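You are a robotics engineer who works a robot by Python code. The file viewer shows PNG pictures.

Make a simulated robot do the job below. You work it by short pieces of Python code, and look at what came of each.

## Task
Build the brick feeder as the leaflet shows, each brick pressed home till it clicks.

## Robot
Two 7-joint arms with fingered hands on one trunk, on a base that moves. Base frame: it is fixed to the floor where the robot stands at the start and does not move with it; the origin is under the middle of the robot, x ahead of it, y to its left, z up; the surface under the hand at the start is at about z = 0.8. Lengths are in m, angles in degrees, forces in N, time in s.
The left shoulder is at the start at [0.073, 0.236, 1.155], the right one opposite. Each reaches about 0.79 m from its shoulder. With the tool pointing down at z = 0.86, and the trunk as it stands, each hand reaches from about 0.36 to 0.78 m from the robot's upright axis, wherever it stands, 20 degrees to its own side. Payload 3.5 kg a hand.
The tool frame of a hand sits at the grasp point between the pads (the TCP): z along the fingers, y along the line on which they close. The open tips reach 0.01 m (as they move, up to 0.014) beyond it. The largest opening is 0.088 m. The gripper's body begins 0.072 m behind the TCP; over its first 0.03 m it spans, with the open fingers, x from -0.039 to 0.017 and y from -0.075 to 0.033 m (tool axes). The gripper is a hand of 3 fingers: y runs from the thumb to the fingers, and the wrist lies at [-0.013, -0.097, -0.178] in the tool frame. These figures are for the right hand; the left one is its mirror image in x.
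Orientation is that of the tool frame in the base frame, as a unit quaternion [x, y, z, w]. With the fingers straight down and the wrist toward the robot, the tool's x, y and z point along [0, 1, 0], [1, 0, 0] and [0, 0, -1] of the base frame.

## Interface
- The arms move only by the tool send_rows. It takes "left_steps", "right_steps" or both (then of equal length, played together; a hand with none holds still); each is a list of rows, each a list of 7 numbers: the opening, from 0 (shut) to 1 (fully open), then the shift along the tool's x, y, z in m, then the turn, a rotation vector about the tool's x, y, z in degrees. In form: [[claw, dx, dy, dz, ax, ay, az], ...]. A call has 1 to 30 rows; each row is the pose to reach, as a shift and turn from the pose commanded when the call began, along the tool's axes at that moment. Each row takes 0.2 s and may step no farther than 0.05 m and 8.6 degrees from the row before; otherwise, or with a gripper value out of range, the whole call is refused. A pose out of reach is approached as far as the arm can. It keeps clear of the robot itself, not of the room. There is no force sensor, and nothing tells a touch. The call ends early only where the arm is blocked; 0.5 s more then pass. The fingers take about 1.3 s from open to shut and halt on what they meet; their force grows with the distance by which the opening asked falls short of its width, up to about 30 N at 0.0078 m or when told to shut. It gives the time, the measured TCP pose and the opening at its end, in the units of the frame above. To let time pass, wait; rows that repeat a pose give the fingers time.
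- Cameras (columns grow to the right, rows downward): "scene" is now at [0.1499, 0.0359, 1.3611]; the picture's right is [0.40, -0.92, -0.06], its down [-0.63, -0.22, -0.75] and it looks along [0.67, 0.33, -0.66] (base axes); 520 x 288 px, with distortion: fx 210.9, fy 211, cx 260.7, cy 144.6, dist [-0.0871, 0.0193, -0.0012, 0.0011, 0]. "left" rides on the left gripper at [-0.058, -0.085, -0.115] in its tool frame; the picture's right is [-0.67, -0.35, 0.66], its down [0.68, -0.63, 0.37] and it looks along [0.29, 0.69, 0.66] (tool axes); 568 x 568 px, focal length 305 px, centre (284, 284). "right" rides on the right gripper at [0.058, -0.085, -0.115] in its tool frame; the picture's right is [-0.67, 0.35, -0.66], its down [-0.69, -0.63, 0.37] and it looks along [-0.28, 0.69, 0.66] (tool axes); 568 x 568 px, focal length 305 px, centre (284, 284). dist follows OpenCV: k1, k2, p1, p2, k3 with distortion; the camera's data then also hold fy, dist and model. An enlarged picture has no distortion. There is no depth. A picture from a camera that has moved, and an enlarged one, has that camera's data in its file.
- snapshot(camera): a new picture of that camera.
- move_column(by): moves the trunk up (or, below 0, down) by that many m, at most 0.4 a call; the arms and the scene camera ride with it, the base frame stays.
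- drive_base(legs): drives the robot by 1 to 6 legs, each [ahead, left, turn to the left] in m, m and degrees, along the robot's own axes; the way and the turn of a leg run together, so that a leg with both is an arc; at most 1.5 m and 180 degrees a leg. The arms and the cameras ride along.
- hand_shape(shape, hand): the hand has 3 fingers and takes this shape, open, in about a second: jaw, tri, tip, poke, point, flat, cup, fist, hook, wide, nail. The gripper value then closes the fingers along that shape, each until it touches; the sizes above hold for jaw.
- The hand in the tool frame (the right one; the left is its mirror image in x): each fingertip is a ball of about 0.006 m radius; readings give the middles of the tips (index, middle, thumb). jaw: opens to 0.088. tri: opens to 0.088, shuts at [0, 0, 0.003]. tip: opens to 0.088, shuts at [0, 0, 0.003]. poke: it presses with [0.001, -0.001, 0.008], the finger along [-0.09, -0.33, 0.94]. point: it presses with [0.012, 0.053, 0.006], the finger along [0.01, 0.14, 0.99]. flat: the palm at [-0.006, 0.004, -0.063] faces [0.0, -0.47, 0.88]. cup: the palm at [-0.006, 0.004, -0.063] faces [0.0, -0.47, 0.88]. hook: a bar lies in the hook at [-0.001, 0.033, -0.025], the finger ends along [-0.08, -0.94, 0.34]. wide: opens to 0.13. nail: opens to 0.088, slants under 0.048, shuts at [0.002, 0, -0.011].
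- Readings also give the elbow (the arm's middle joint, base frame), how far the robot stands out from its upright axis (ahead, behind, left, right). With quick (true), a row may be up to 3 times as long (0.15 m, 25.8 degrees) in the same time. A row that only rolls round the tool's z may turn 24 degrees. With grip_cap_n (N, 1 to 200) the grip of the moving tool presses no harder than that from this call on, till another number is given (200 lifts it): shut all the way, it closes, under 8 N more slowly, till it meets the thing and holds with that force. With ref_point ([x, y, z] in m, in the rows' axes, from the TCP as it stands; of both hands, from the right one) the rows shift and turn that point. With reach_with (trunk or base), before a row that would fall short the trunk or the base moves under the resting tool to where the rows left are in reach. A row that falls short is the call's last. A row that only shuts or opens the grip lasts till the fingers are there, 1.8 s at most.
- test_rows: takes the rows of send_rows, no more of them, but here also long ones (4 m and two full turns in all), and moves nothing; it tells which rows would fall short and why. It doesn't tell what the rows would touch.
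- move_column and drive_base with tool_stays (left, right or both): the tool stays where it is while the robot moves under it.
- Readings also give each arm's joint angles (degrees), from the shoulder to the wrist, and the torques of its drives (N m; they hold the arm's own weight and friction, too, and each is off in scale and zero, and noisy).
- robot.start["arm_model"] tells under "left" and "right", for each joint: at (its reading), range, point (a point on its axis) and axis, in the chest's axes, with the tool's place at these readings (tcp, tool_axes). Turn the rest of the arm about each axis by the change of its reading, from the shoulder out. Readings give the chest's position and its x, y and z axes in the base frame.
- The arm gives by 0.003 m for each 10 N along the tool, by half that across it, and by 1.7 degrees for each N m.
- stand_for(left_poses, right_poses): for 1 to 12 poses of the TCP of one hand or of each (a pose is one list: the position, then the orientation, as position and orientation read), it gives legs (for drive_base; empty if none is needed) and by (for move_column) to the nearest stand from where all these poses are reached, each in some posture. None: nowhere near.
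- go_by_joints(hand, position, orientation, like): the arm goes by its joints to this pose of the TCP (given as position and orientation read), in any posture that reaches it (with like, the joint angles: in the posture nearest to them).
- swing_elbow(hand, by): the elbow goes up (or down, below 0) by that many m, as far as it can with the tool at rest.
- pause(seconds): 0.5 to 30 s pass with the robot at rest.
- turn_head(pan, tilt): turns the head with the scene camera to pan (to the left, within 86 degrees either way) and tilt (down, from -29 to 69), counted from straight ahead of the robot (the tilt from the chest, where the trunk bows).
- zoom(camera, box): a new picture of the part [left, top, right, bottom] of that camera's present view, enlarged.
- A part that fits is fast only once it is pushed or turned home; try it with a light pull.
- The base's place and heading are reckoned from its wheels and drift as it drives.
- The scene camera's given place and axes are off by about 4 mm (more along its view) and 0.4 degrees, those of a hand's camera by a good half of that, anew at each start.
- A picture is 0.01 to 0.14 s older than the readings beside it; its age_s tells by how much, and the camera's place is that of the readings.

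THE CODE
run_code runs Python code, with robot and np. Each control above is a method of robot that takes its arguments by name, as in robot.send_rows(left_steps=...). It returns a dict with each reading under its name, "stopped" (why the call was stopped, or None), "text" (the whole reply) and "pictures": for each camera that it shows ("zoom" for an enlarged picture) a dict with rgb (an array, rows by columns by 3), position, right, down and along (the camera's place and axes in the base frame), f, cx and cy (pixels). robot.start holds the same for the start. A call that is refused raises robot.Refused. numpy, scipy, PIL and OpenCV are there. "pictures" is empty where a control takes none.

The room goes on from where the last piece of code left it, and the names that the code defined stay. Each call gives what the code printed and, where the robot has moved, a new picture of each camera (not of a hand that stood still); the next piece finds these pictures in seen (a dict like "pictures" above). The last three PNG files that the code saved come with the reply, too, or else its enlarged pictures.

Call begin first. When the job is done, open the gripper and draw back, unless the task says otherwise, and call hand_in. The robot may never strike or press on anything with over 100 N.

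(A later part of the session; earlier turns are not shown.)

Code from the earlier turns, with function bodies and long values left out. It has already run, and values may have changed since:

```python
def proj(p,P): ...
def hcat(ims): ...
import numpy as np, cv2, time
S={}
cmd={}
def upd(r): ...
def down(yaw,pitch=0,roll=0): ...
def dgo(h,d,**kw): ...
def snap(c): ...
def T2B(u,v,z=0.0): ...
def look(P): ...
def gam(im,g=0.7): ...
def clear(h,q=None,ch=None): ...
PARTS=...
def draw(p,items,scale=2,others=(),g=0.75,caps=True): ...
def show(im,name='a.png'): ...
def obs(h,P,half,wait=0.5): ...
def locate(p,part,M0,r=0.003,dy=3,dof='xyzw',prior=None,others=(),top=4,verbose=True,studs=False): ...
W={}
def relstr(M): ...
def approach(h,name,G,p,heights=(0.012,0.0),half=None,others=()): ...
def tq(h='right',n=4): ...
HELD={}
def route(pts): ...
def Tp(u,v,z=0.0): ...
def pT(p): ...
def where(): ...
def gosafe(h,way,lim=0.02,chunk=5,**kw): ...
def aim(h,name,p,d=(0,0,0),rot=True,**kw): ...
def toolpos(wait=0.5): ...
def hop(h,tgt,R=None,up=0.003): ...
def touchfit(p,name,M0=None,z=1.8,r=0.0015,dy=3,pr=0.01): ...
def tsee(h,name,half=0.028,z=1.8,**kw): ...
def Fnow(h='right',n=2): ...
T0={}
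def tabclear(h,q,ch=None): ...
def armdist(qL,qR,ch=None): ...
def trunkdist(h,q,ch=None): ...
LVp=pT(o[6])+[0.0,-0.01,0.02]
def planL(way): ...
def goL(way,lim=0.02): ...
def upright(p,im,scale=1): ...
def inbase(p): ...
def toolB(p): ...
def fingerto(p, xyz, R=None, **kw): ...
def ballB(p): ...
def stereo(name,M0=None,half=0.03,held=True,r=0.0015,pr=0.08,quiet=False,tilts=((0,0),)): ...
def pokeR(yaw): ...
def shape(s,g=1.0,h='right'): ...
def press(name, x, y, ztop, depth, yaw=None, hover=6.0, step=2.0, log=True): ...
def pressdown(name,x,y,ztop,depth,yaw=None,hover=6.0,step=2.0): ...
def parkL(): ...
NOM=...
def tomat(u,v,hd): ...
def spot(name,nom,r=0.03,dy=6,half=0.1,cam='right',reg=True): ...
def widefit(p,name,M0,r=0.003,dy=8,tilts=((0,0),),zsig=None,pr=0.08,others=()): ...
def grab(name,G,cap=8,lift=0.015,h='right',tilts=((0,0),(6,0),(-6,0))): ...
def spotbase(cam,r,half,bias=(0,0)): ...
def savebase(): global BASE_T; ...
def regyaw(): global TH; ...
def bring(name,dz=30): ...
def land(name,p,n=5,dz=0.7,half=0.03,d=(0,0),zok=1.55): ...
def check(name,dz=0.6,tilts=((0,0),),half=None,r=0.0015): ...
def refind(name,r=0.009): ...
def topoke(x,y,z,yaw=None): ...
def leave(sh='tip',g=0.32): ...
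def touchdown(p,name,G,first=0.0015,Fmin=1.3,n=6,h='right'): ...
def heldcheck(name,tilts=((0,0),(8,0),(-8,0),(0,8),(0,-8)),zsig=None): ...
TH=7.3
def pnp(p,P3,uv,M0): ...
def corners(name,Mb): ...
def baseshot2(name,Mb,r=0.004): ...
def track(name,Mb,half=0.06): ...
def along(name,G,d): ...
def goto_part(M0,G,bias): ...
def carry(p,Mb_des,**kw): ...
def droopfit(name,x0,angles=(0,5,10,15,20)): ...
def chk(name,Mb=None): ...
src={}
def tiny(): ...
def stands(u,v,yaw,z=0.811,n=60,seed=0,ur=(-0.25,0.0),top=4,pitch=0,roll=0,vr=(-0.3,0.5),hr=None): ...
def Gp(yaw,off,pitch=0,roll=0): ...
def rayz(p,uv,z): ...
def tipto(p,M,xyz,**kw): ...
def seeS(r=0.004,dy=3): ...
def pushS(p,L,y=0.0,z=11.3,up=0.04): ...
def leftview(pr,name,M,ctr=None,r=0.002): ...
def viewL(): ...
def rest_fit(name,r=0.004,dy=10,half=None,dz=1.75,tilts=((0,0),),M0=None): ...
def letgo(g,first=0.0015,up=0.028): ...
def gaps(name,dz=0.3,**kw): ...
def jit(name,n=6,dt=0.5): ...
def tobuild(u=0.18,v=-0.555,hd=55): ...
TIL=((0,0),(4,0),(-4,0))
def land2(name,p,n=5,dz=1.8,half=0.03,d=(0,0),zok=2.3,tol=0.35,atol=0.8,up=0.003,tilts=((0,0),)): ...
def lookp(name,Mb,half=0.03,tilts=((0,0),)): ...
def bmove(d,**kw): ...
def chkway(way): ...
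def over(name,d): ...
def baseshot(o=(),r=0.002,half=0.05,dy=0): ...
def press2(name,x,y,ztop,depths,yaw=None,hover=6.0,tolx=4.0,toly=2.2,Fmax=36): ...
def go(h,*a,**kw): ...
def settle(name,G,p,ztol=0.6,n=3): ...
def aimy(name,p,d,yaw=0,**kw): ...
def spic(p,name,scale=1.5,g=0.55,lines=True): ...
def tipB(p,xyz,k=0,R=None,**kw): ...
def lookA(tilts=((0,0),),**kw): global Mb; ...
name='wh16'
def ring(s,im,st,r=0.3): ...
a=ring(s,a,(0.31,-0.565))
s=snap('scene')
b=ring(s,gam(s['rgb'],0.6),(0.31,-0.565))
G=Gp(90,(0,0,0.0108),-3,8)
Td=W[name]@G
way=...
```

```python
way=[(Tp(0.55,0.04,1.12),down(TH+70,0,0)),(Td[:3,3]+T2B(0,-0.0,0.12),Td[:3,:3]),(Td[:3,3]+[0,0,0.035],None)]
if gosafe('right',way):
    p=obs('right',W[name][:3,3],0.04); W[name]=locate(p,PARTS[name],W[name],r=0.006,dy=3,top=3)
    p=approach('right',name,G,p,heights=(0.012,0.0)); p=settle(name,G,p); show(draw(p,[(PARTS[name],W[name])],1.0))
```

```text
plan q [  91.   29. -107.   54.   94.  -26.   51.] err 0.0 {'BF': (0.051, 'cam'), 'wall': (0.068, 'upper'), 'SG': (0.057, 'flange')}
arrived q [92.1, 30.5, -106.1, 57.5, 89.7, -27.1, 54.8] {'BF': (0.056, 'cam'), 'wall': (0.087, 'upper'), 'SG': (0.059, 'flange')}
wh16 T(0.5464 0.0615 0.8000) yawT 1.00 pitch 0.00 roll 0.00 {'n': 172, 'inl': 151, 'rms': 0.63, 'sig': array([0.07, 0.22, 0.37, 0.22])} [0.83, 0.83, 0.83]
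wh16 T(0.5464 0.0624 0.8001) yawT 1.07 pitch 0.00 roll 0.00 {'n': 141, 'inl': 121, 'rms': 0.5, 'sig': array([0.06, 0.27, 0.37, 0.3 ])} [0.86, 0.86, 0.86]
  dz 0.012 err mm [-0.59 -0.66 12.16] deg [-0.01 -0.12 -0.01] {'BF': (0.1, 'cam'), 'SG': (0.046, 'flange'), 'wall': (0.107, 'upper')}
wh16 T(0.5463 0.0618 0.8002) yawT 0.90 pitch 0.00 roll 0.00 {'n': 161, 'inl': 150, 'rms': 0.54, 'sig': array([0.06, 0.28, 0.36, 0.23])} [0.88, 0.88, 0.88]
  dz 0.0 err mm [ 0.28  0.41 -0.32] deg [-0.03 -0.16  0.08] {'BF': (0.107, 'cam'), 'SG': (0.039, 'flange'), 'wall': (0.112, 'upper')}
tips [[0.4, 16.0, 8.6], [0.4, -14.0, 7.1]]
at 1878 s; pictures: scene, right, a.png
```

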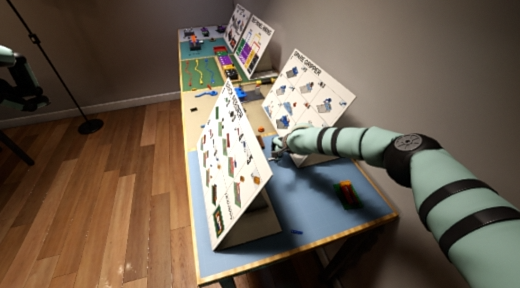

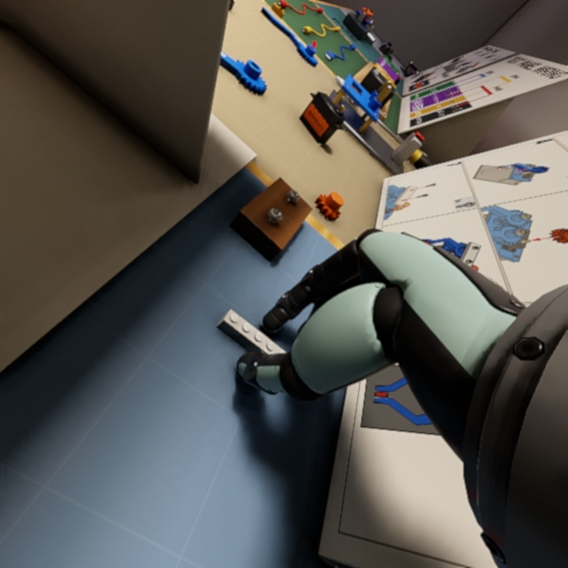

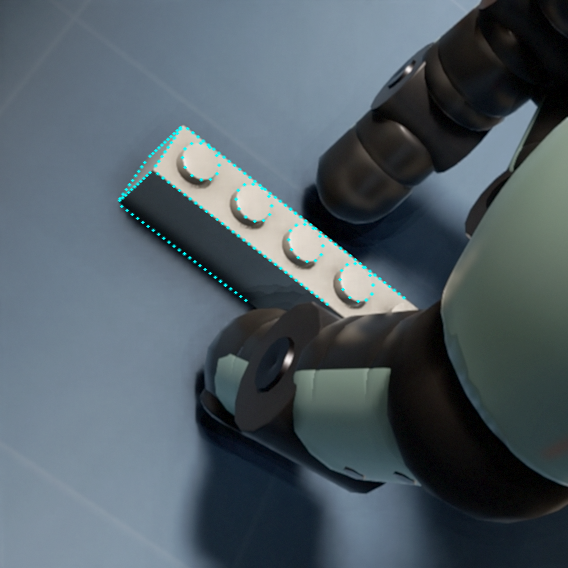

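```python
p,s=grab(name,G,cap=7,lift=0.012)
if s>0.6 and gosafe('right',[(cmd['right'][0]+[0,0,0.11],None),(Tp(0.56,0.03,1.12),down(TH+65,0,0))]):
    route([(0.185,-0.56,56)]); look(Tp(0.66,-0.12,0.8)); spotbase('right',0.025,0.12); regyaw()
    p,s=heldcheck(name,tilts=((0,0),)); print(relstr(G@HELD['right']))
    if s>0.6: print(bring(name,25)); viewL(); p,s=heldcheck(name,tilts=((0,0),)); refind(name); p=stereo(name,half=0.05,tilts=TIL); show(spic(p,name,1.4))
```

```text
closed w 0.0031 sc 0.90 mm [-0.17  1.04  0.49] deg [0.31 0.17 2.17] tips in part [[-0.6, 7.5, 8.0], [-1.2, -8.6, 7.2]]
lifted w 0.0031 sc 0.94 mm [-0.21  0.95  0.53] deg [-0.25  0.27  2.35]
plan q [ 125.   39. -110.   69.  116.  -72.   86.] err 0.0 {'BF': (0.053, 'cam'), 'SG': (0.063, 'flange'), 'wall': (0.086, 'upper')}
arrived q [126.2, 39.0, -110.9, 70.3, 115.6, -71.1, 86.9] {'BF': (0.056, 'cam'), 'SG': (0.1, 'flange'), 'wall': (0.083, 'upper')}
base T [ 0.1181 -0.5346] 55.9 None
asm T(0.7247 -0.1520 0.8000) yawT -97.61 pitch 0.00 roll 0.00 {'n': 2307, 'inl': 2074, 'rms': 0.71, 'sig': array([0.04, 0.05, 0.08])} [0.85, 0.85, 0.85, 0.85]
OFF [-0.0655  0.0228  0.    ] (array([ 0.1836, -0.5574]), np.float64(55.9))
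TH 4.71 (array([ 0.1841, -0.5579]), np.float64(56.0))
held sc 0.95 T(0.6179 -0.0736 1.1092) yawT -42.14 pitch -7.14 roll -2.82 w 0.0023
mm [-0.63  1.16  0.6 ] deg [0.51 0.99 1.95]
plan q [ 107.   28. -136.   68.  107.  -67.  153.] err 0.0 {'SG': (0.093, 'cam'), 'wall': (0.054, 'palm'), 'BF': (0.108, 'wrist')}
arrived q [104.6, 32.3, -126.8, 70.2, 101.1, -74.9, 156.0] {'BF': (0.104, 'wrist'), 'wall': (0.056, 'palm'), 'SG': (0.096, 'cam')}
True
ikerr 0.000 leaf 0.074 table 0.060 arm 0.043 trunk -0.005 margin 10 [  96.   16. -103.  112.   67. -110.  144.]
left arrived [92.9, 16.0, -101.4, 112.1, 66.2, -112.7, 143.5] [0.075 0.06  0.09 ]
held sc 0.88 T(0.7242 -0.1602 0.8507) yawT -98.78 pitch -0.11 roll -1.59 w 0.0034
wh16 stereo [-0.36 -2.16 25.25] [-0.8  0.5  0.1] sc [0.89 0.93] lb 0.85 | tool [ 8.6  1.8 60.2] cmd-tool [-0.3 -0.1 -0.1] base (0.7226 -0.1520 -97.5 w 0.0038
at 1908 s; pictures: scene, right, left, a.png
```

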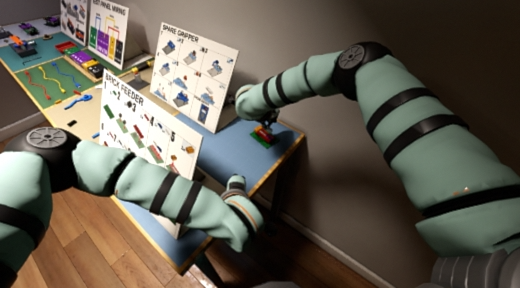

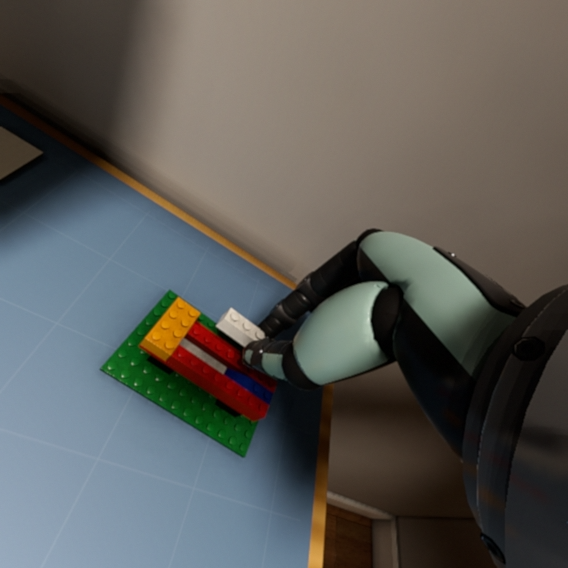

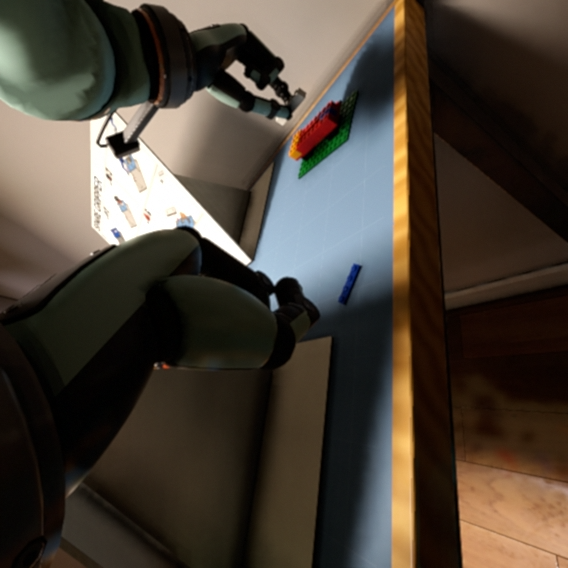

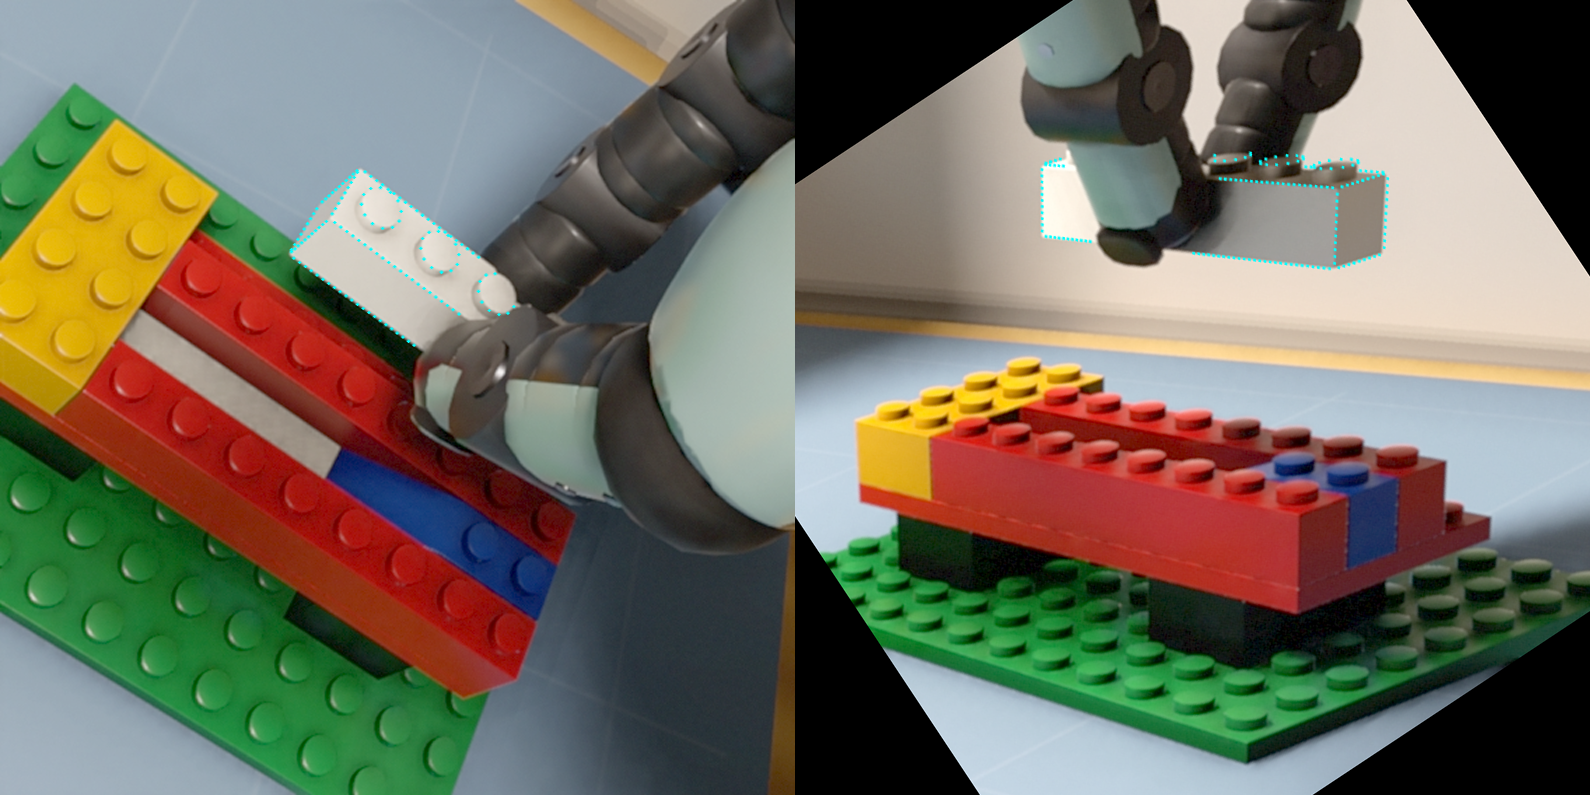

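```python
aim('right',name,p,(0,0,9)); p=stereo(name,half=0.045)
aim('right',name,p,(0,0,4.2)); p=stereo(name,half=0.045)
T0['right']=tq()
p,ok=land2(name,p,dz=1.0,zok=1.6,n=6,tol=0.4,half=0.045); print(ok)
show(spic(p,name,1.4))
```

```text
wh16 stereo [0.35 1.09 9.05] [0.1 0.1 0.8] sc [0.92 0.93] lb 0.82 | tool [ 9.3  4.9 43.7] cmd-tool [-1.4 -0.3 -0.6] base (0.7227 -0.1513 -97.7 w 0.0038
wh16 stereo [ 0.49 -0.3   4.13] [-0.   0.   0.5] sc [0.94 0.91] lb 0.81 | tool [ 9.5  3.7 38.6] cmd-tool [-0.9  0.3  0.5] base (0.7224 -0.1513 -97.5 w 0.0038
wh16 stereo [ 0.04 -0.04  1.54] [0.1 0.2 0.1] sc [0.96 0.88] lb 0.79 | tool [ 9.1  3.9 36. ] cmd-tool [-1.2  0.9  0.2] base (0.7228 -0.1519 -97.6 w 0.0038
     F [ 0.3 -0.  -0.8]
True
at 1915 s; pictures: scene, right, a.png
```

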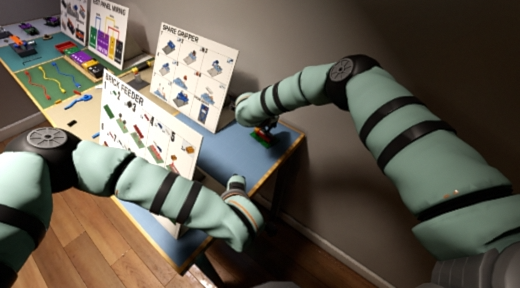

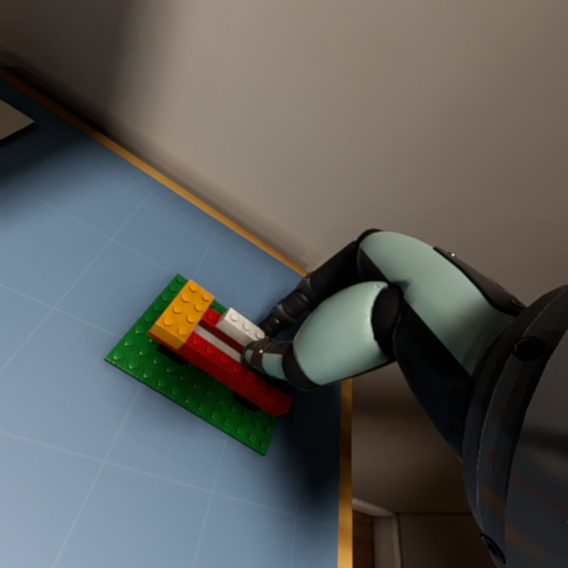

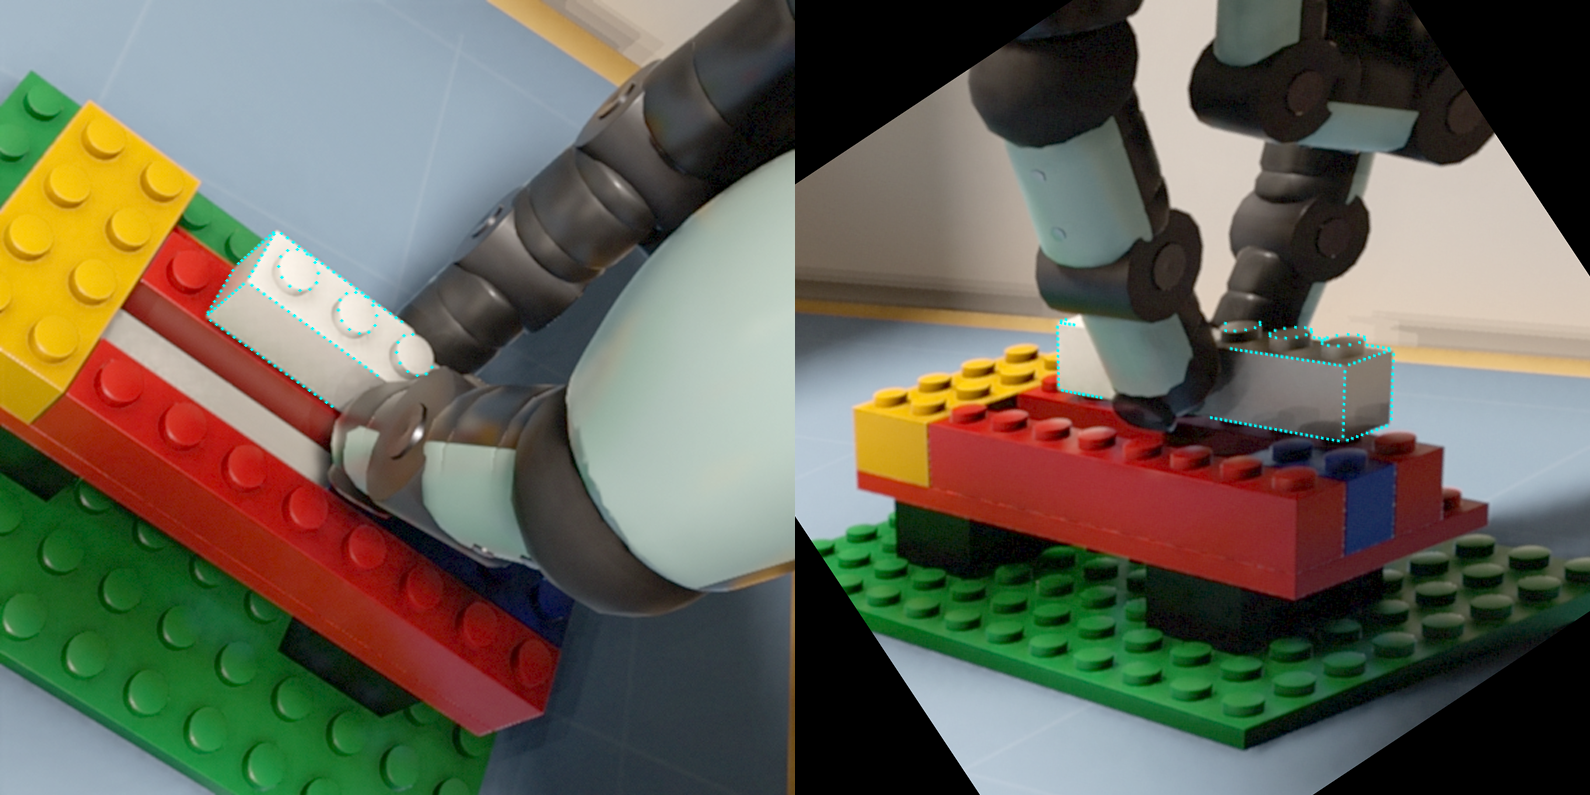

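```python
letgo(0.135,first=0.001)
p=gaps(name,dz=1.4,tilts=TIL); show(spic(p,name,1.3))
```

```text
wh16 stereo [0.03 0.13 1.34] [ 0.8  0.1 -0.1] sc [0.93 0.91] lb 0.83 | tool [ 9.1  3.7 64. ] cmd-tool [-0.7  0.3  0.4] base (0.7226 -0.1512 -98.5 w 0.0107
   gaps [1.3 1.2 1.4 1.3] at [[-16, 0], [32, 0], [-16, 8], [32, 8]]
at 1918 s; pictures: scene, right, a.png
```

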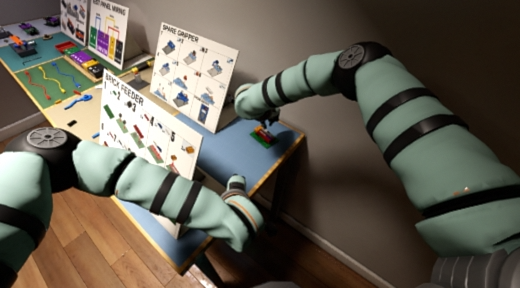

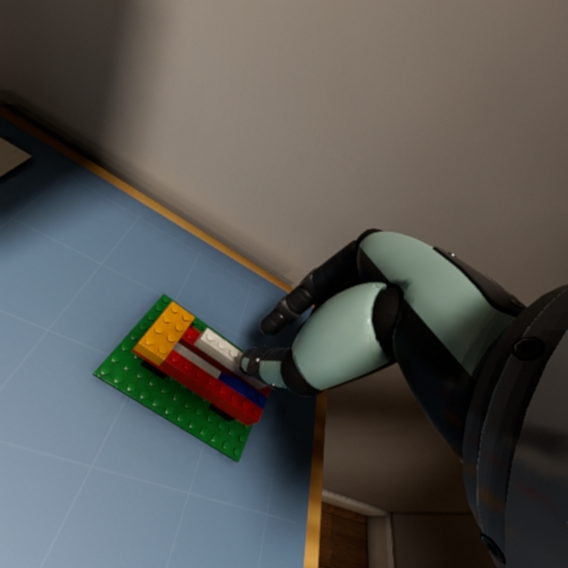

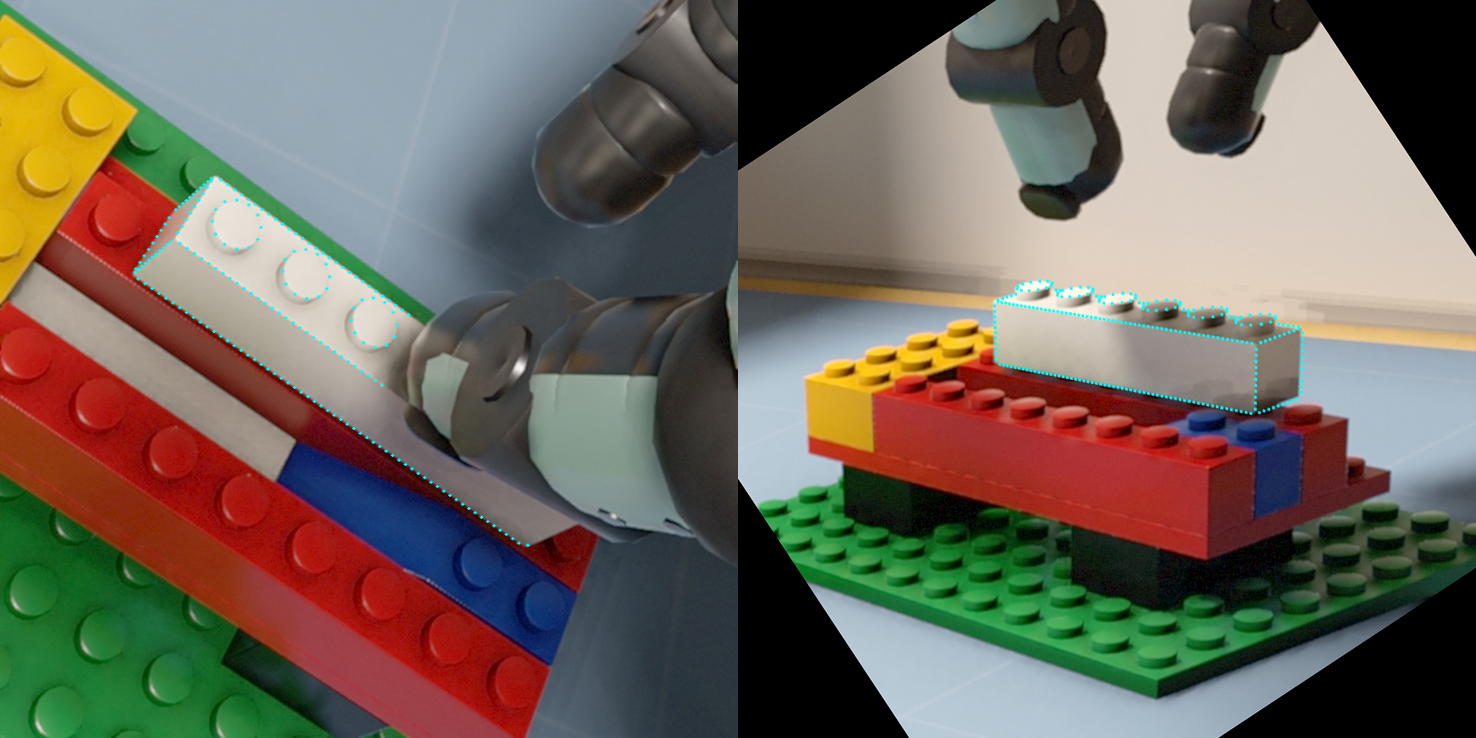

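```python
dgo('right',[0,0,0.015])
ok=topoke(8,4,66)
if ok:
    press2(name,9,4.4,38.0,(1.5,5,8),toly=1.5)
    dgo('right',[0,0,0.012]); p=gaps(name,dz=1.0,tilts=TIL); show(spic(p,name,1.2))
```

```text
plan q [  83.   61. -105.   82.  -19.   -6.  130.] err 0.0 {'BF': (0.119, 'wrist'), 'SG': (0.121, 'cam'), 'wall': (0.025, 'wrist')}
arrived q [83.2, 62.1, -103.7, 84.2, -8.7, -7.1, 119.0] {'BF': (0.13, 'wrist'), 'SG': (0.14, 'palm'), 'wall': (0.026, 'wrist')}
  press (9, 4.4) d 1.5 F [-0.   0.6 -3. ] ball [ 7.1  4.7 42.6] nom [ 7.6  4.5 43. ] base (0.7236 -0.1530 sb 0.85
  press (9, 4.4) d 5 F [ 0.7  0.9 -8.4] ball [ 6.9  4.6 42.2] nom [ 8.3  4.8 42.7] base (0.7229 -0.1522 sb 0.86
  press (9, 4.4) d 8 F [ -1.3   0.3 -10.7] ball [ 8.1  4.7 41.6] nom [ 7.7  4.3 41.8] base (0.7235 -0.1535 sb 0.85
wh16 stereo [-0.28  0.18  0.97] [ 3.4 -0.3  0.1] sc [0.93 0.97] lb 0.85 | tool [ 8.3  5.9 64.6] cmd-tool [-2.2  0.1  0.5] base (0.7241 -0.1532 -98.5 w 0.0001
   gaps [0.6 0.9 1.1 1.3] at [[-16, 0], [32, 0], [-16, 8], [32, 8]]
at 1936 s; pictures: scene, right, a.png
```

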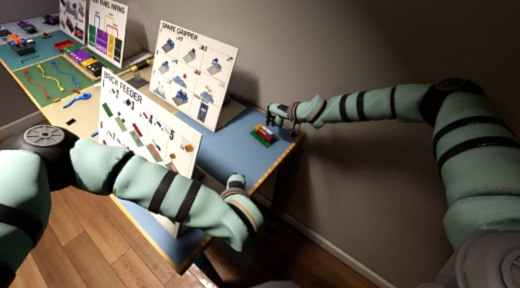

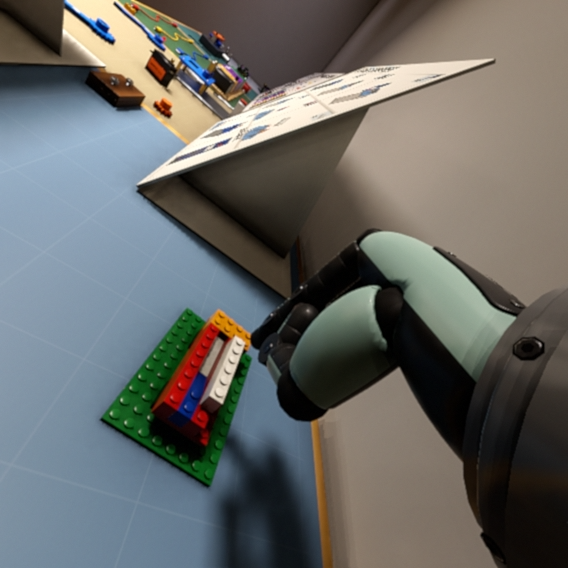

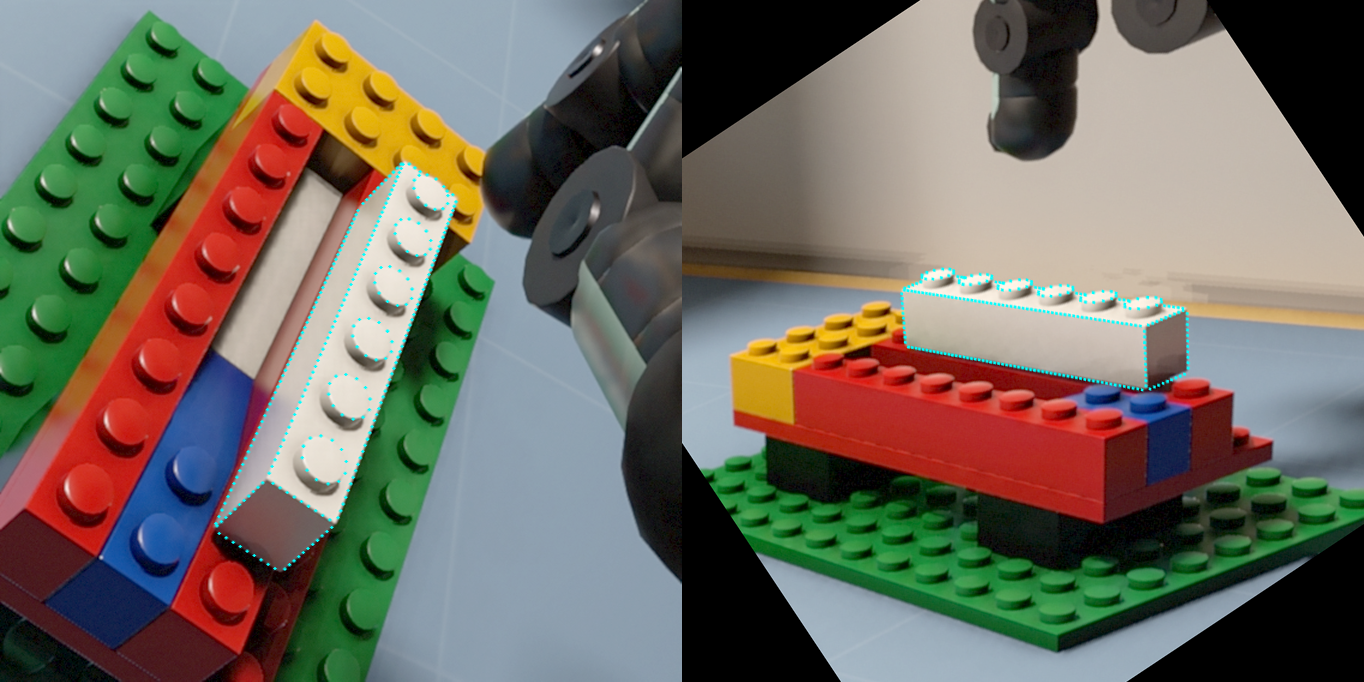

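```python
import inspect, glob
import re
def findsrc(n):
    out=None
    fs=sorted(glob.glob('lib*.py'),key=lambda s:int(re.findall(r'\d+',s)[0]) if re.findall(r'\d+',s) else 0)
    for fn in fs:
        t=open(fn).read()
        for m in re.finditer(r'^def %s\(.*?(?=^\S|\Z)'%n,t,flags=re.S|re.M):
            # extend: find function body
            lines=t[m.start():].split('\n'); body=[lines[0]]
            for l in lines[1:]:
                if l and not l[0].isspace(): break
                body.append(l)
            out=(fn,'\n'.join(body))
    return out
for n in ['press2','topoke','gaps','land2','letgo','leave','tomat','tobuild','regyaw','spot','approach','settle','grab','bring','heldcheck','refind']:
    r=findsrc(n)
    print('#',n,r[0] if r else None); 
    if r: print(r[1])
```

```text
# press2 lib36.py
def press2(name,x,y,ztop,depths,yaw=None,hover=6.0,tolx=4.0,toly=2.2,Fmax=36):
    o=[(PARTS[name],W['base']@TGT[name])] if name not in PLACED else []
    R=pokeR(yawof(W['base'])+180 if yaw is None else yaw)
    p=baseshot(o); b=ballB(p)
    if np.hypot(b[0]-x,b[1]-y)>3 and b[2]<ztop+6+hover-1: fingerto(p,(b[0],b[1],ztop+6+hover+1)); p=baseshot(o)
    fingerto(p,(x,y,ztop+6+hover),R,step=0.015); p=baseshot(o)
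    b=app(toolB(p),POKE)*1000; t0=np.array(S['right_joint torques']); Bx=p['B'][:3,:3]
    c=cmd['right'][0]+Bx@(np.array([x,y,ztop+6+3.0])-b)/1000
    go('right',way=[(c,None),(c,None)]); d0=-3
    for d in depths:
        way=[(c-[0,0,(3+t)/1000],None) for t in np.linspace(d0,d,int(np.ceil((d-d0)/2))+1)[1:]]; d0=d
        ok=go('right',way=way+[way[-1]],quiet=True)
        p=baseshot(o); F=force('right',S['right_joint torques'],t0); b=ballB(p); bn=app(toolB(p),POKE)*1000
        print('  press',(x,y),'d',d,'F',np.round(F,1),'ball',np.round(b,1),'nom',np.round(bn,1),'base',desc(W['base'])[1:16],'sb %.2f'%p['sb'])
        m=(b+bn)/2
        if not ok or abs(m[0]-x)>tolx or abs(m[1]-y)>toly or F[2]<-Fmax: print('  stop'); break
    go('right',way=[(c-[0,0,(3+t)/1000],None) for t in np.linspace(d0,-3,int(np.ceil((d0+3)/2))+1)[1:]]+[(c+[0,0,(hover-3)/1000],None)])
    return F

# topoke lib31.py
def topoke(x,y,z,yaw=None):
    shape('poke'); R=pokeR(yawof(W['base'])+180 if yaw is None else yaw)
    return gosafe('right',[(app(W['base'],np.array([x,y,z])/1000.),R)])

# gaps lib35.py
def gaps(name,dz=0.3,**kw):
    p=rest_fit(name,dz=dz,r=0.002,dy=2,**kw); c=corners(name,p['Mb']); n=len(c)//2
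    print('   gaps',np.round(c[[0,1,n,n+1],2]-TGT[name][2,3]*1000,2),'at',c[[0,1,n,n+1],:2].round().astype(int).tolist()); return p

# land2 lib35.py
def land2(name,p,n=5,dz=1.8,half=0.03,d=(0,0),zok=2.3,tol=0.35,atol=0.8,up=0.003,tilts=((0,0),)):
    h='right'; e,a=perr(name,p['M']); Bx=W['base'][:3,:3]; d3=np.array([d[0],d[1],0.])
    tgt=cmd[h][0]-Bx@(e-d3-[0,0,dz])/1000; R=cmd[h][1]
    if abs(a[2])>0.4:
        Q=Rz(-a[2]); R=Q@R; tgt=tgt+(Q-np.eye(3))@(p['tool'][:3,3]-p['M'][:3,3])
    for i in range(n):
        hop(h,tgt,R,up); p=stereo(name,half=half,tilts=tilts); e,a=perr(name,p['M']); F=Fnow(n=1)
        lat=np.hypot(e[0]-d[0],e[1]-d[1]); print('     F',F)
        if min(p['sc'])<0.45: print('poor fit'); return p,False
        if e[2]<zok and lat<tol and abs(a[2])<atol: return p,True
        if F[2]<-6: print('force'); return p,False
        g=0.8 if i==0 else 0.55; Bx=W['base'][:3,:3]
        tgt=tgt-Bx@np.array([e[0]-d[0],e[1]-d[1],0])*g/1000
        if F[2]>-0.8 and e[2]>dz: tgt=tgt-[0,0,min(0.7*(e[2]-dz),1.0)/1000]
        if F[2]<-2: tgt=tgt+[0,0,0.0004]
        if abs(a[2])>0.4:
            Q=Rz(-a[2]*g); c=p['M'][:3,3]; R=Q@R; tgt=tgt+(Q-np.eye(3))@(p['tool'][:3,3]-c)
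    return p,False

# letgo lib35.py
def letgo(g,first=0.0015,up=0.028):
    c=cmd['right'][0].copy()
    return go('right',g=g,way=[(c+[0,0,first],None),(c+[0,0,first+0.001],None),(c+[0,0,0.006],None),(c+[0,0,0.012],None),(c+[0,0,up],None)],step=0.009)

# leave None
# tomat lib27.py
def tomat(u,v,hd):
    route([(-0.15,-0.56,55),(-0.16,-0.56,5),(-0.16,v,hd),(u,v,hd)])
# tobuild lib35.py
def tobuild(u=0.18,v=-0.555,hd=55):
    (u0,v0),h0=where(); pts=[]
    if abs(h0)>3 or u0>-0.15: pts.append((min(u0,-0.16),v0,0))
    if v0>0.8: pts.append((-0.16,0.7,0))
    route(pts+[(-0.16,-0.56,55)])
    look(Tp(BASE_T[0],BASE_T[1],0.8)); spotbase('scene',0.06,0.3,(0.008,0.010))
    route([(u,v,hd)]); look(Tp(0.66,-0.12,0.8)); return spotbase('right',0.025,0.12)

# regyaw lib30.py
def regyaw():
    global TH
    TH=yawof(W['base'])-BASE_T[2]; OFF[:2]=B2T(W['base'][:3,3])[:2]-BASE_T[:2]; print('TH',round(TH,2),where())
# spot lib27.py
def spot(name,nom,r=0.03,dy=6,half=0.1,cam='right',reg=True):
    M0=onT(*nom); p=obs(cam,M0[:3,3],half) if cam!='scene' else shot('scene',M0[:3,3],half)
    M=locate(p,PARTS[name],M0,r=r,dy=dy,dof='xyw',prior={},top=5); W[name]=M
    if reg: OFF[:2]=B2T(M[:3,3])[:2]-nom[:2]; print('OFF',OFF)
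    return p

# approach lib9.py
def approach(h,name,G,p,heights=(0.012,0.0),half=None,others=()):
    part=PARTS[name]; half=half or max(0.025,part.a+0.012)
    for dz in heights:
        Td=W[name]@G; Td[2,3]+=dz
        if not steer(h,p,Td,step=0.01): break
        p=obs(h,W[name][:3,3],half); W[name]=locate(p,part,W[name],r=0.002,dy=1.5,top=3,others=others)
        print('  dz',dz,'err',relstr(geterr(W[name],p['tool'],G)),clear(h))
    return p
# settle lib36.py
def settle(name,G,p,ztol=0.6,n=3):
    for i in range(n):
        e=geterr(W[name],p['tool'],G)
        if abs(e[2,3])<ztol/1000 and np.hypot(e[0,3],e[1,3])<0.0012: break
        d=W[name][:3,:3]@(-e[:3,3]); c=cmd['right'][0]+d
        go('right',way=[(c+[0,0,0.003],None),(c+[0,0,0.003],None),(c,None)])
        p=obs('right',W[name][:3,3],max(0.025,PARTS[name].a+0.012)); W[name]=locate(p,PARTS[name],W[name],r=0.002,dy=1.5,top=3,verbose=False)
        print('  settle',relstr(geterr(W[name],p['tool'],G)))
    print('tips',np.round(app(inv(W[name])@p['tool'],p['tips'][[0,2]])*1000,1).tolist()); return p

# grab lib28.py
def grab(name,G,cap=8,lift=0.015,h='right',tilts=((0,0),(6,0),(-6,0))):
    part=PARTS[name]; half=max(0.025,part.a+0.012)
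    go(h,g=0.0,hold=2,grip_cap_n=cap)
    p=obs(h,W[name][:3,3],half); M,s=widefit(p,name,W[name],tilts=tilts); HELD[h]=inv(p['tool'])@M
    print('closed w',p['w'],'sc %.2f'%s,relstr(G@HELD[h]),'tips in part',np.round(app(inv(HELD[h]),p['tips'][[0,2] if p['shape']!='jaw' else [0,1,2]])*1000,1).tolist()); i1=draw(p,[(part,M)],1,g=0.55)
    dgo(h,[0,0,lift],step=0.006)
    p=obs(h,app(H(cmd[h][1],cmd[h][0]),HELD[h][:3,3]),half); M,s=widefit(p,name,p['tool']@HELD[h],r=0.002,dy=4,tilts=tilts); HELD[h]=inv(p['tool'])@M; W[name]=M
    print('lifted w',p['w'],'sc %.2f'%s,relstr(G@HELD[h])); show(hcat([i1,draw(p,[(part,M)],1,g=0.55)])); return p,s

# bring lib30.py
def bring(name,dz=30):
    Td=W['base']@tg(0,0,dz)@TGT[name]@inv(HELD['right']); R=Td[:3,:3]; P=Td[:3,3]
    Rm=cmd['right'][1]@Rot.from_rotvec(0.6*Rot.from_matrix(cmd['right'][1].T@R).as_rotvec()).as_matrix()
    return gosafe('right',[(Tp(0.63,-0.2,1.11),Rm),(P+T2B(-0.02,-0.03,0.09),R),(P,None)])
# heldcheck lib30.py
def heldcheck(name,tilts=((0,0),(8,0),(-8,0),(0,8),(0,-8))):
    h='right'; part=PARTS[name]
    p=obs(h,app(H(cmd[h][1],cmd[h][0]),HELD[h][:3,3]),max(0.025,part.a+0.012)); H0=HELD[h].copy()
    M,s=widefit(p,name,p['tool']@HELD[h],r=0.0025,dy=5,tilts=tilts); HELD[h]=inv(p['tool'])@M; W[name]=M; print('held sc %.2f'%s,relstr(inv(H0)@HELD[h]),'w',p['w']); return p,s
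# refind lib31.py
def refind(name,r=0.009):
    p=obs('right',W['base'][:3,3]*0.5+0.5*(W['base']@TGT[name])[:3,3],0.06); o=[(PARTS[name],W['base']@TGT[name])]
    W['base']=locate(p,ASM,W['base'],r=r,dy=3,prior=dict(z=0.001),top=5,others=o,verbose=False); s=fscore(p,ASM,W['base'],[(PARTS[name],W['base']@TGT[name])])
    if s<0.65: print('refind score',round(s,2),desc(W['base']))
at 1936 s; pictures: none, as the robot has not moved
```

```python
F=press2(name,9,4.8,37.7,(5,10,14),toly=1.5)
dgo('right',[0,0,0.012]); p=gaps(name)
```

```text
press (9, 4.8) d 5 F [ 0.8  2.4 -9.7] ball [ 8.6  5.  41.2] nom [ 9.8  4.4 42.4] base (0.7227 -0.1539 sb 0.86
right at [ 0.6712 -0.0863  0.8437] err mm [ 0.8 -0.4  7.3] deg [ 0.57  0.23 -0.17] w 0.0001 elbow [0.6846, -0.4803, 1.1345]
  press (9, 4.8) d 10 F [ -1.5   0.5 -16. ] ball [ 8.2  5.3 40.6] nom [ 9.3  4.6 41.8] base (0.7229 -0.1536 sb 0.87
right at [ 0.6722 -0.0861  0.8432] err mm [ 1.8 -0.2 10.8] deg [ 0.8   0.2  -0.07] w 0.0001 elbow [0.6871, -0.4776, 1.1345]
  press (9, 4.8) d 14 F [ -1.7   1.7 -22.7] ball [ 8.8  4.6 40.1] nom [ 9.4  4.6 41.2] base (0.7231 -0.1536 sb 0.87
wh16 stereo [-0.21  0.19 -0.11] [0.5 0.3 0.1] sc [0.93 0.95] lb 0.85 | tool [10.9  5.6 63.5] cmd-tool [-0.8  1.1  0.5] base (0.7232 -0.1536 -98.5 w 0.0001
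   gaps [ 0.  -0.3  0.1 -0.2] at [[-16, 0], [32, 0], [-16, 8], [32, 8]]
at 1947 s; pictures: scene, 3503_zoom.png, 3506_zoom.png, 3508_zoom.png
```

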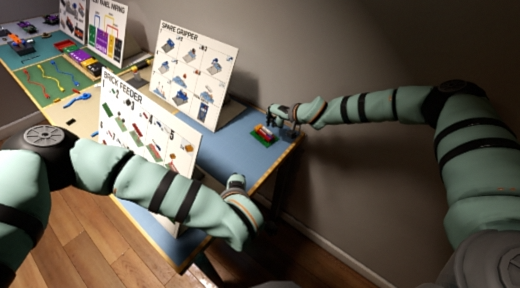

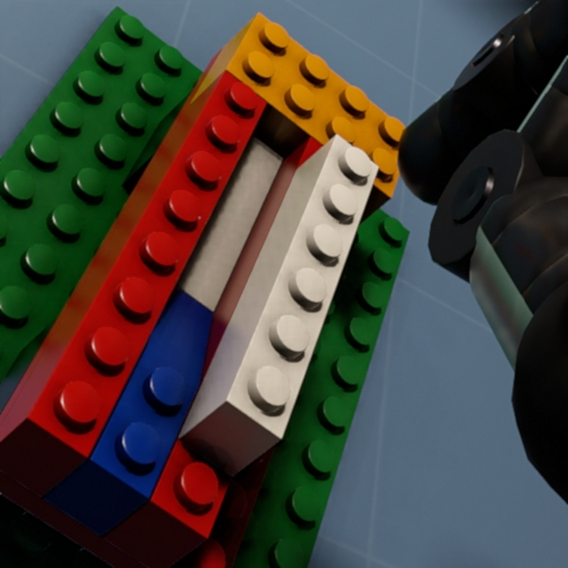

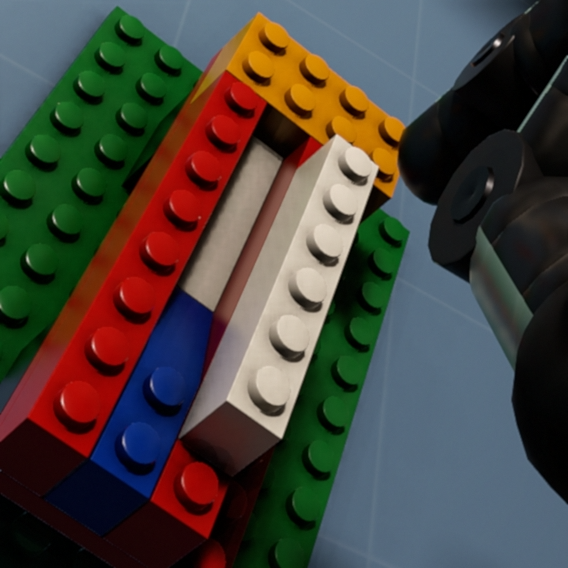

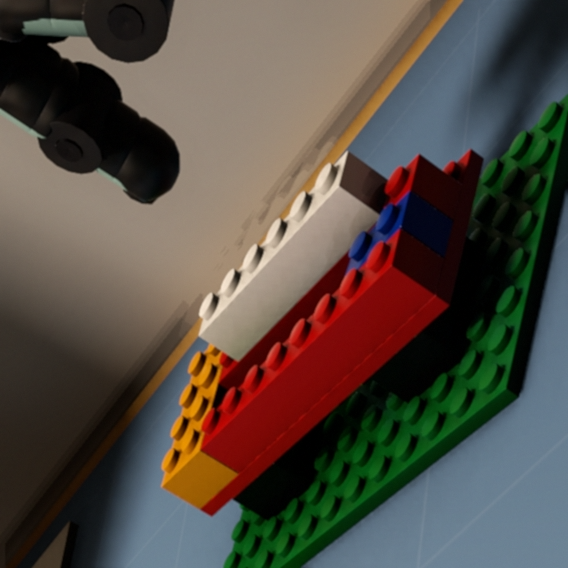

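```python
F=press2(name,24.5,4.3,36.8,(7,13),toly=1.6)
F=press2(name,-7.5,4.3,36.8,(7,13),toly=1.6)
dgo('right',[0,0,0.012]); p=gaps(name)
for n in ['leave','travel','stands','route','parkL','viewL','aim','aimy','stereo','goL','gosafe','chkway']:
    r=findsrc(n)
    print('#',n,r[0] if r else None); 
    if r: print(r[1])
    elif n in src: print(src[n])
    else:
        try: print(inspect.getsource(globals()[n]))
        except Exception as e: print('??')
print(NOM, LVp)
```

```text
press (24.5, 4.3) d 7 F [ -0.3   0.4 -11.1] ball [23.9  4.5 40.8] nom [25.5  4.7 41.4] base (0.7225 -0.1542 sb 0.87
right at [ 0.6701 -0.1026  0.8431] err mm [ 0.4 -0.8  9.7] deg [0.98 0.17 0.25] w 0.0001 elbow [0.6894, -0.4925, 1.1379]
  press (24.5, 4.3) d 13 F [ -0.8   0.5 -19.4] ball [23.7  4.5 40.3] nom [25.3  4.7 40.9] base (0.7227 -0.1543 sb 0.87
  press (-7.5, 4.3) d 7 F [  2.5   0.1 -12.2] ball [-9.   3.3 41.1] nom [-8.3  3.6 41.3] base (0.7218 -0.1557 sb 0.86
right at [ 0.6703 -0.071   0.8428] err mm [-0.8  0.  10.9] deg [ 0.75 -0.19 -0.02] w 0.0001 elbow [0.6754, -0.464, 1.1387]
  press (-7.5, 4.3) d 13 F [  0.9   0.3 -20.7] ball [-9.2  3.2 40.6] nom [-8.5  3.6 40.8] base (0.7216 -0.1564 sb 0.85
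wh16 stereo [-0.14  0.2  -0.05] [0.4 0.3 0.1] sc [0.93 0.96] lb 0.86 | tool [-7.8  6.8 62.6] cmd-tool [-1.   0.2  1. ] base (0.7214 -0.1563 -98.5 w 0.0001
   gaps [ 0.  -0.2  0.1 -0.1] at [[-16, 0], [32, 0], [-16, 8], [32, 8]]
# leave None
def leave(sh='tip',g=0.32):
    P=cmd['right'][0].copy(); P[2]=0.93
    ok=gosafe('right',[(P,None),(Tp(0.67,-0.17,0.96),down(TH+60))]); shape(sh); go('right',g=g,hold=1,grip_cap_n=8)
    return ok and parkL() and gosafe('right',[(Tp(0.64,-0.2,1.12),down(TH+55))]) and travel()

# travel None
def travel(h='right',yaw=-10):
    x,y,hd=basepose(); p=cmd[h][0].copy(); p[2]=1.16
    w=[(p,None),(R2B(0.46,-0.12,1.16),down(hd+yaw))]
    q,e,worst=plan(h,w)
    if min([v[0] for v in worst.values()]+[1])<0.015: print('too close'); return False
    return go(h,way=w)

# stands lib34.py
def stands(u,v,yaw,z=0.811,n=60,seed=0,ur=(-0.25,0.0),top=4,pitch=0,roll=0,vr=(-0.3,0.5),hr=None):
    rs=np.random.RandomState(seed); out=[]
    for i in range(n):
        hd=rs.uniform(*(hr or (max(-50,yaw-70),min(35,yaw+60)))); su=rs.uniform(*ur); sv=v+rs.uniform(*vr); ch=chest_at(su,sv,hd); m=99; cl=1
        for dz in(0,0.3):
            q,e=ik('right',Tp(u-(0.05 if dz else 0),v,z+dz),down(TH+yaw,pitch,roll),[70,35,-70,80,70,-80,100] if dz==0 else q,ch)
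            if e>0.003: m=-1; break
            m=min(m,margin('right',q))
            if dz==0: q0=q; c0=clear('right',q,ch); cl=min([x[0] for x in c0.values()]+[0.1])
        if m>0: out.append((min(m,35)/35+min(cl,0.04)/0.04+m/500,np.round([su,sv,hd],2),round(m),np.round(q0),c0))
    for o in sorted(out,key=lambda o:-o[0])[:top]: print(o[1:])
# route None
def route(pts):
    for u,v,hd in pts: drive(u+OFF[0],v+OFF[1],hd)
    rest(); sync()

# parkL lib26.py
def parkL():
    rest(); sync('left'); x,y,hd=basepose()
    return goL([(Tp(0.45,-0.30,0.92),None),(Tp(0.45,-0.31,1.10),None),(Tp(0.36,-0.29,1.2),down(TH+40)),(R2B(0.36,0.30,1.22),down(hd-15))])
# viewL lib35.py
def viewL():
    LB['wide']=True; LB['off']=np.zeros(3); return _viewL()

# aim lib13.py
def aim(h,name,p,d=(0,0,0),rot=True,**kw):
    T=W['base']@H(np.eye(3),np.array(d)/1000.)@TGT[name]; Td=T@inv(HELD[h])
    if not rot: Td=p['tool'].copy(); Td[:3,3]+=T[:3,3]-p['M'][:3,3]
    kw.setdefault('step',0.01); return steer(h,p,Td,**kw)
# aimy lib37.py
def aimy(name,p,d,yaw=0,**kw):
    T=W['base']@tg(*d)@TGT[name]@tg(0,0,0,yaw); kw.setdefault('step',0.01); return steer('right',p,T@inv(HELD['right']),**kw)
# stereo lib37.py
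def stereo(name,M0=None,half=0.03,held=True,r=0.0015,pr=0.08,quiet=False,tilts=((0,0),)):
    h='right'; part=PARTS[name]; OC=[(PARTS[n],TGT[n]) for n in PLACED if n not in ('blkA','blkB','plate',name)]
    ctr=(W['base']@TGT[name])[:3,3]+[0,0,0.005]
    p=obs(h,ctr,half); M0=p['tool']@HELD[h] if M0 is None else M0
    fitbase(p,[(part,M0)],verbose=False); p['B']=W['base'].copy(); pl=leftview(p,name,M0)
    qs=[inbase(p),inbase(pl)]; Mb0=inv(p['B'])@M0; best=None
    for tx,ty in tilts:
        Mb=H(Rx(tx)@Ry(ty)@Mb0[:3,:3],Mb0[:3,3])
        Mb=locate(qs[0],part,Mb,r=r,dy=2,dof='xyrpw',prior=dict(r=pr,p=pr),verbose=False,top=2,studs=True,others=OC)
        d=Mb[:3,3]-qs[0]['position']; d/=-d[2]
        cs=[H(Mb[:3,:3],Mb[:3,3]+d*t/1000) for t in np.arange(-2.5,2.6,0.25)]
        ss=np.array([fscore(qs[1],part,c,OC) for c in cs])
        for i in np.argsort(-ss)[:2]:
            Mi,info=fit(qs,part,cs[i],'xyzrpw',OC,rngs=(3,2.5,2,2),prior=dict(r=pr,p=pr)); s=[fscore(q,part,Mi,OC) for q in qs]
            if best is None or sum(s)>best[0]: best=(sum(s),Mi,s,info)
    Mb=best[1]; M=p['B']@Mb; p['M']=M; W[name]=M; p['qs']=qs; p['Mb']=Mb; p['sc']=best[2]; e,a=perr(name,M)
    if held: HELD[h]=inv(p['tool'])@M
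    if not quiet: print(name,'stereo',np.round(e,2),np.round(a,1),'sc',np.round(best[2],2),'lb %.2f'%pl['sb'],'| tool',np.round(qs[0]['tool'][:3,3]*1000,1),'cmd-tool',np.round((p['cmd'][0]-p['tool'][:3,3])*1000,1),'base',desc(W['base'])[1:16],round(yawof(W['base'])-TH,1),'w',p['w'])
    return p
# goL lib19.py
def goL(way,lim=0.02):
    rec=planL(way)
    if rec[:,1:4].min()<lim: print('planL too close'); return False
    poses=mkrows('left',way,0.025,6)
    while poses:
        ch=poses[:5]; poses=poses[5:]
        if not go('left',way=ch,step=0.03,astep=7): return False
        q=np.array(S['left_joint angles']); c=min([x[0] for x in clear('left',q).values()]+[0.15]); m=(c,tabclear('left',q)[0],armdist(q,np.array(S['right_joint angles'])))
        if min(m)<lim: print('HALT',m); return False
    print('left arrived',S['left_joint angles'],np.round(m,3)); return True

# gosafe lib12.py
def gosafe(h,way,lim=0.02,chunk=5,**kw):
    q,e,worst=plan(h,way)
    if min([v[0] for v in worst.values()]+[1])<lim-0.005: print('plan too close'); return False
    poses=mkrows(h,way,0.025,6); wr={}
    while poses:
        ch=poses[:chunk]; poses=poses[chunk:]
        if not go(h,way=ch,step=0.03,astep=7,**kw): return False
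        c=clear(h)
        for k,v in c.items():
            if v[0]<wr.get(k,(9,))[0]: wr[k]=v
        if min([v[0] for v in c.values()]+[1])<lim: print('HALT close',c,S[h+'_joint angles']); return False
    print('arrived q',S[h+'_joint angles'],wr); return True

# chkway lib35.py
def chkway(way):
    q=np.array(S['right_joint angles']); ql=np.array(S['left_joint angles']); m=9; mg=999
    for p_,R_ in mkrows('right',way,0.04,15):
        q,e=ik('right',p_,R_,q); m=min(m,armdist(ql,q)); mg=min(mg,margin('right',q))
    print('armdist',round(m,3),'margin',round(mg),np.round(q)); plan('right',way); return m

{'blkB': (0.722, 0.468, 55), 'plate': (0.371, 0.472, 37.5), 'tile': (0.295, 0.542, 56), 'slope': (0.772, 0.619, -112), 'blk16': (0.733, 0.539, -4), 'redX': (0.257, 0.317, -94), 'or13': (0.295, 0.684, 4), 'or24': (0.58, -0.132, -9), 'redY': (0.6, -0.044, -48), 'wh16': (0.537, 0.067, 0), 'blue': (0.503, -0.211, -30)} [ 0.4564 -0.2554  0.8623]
at 1966 s; pictures: scene, right, 3550_zoom.png, 3553_zoom.png, 3555_zoom.png
```

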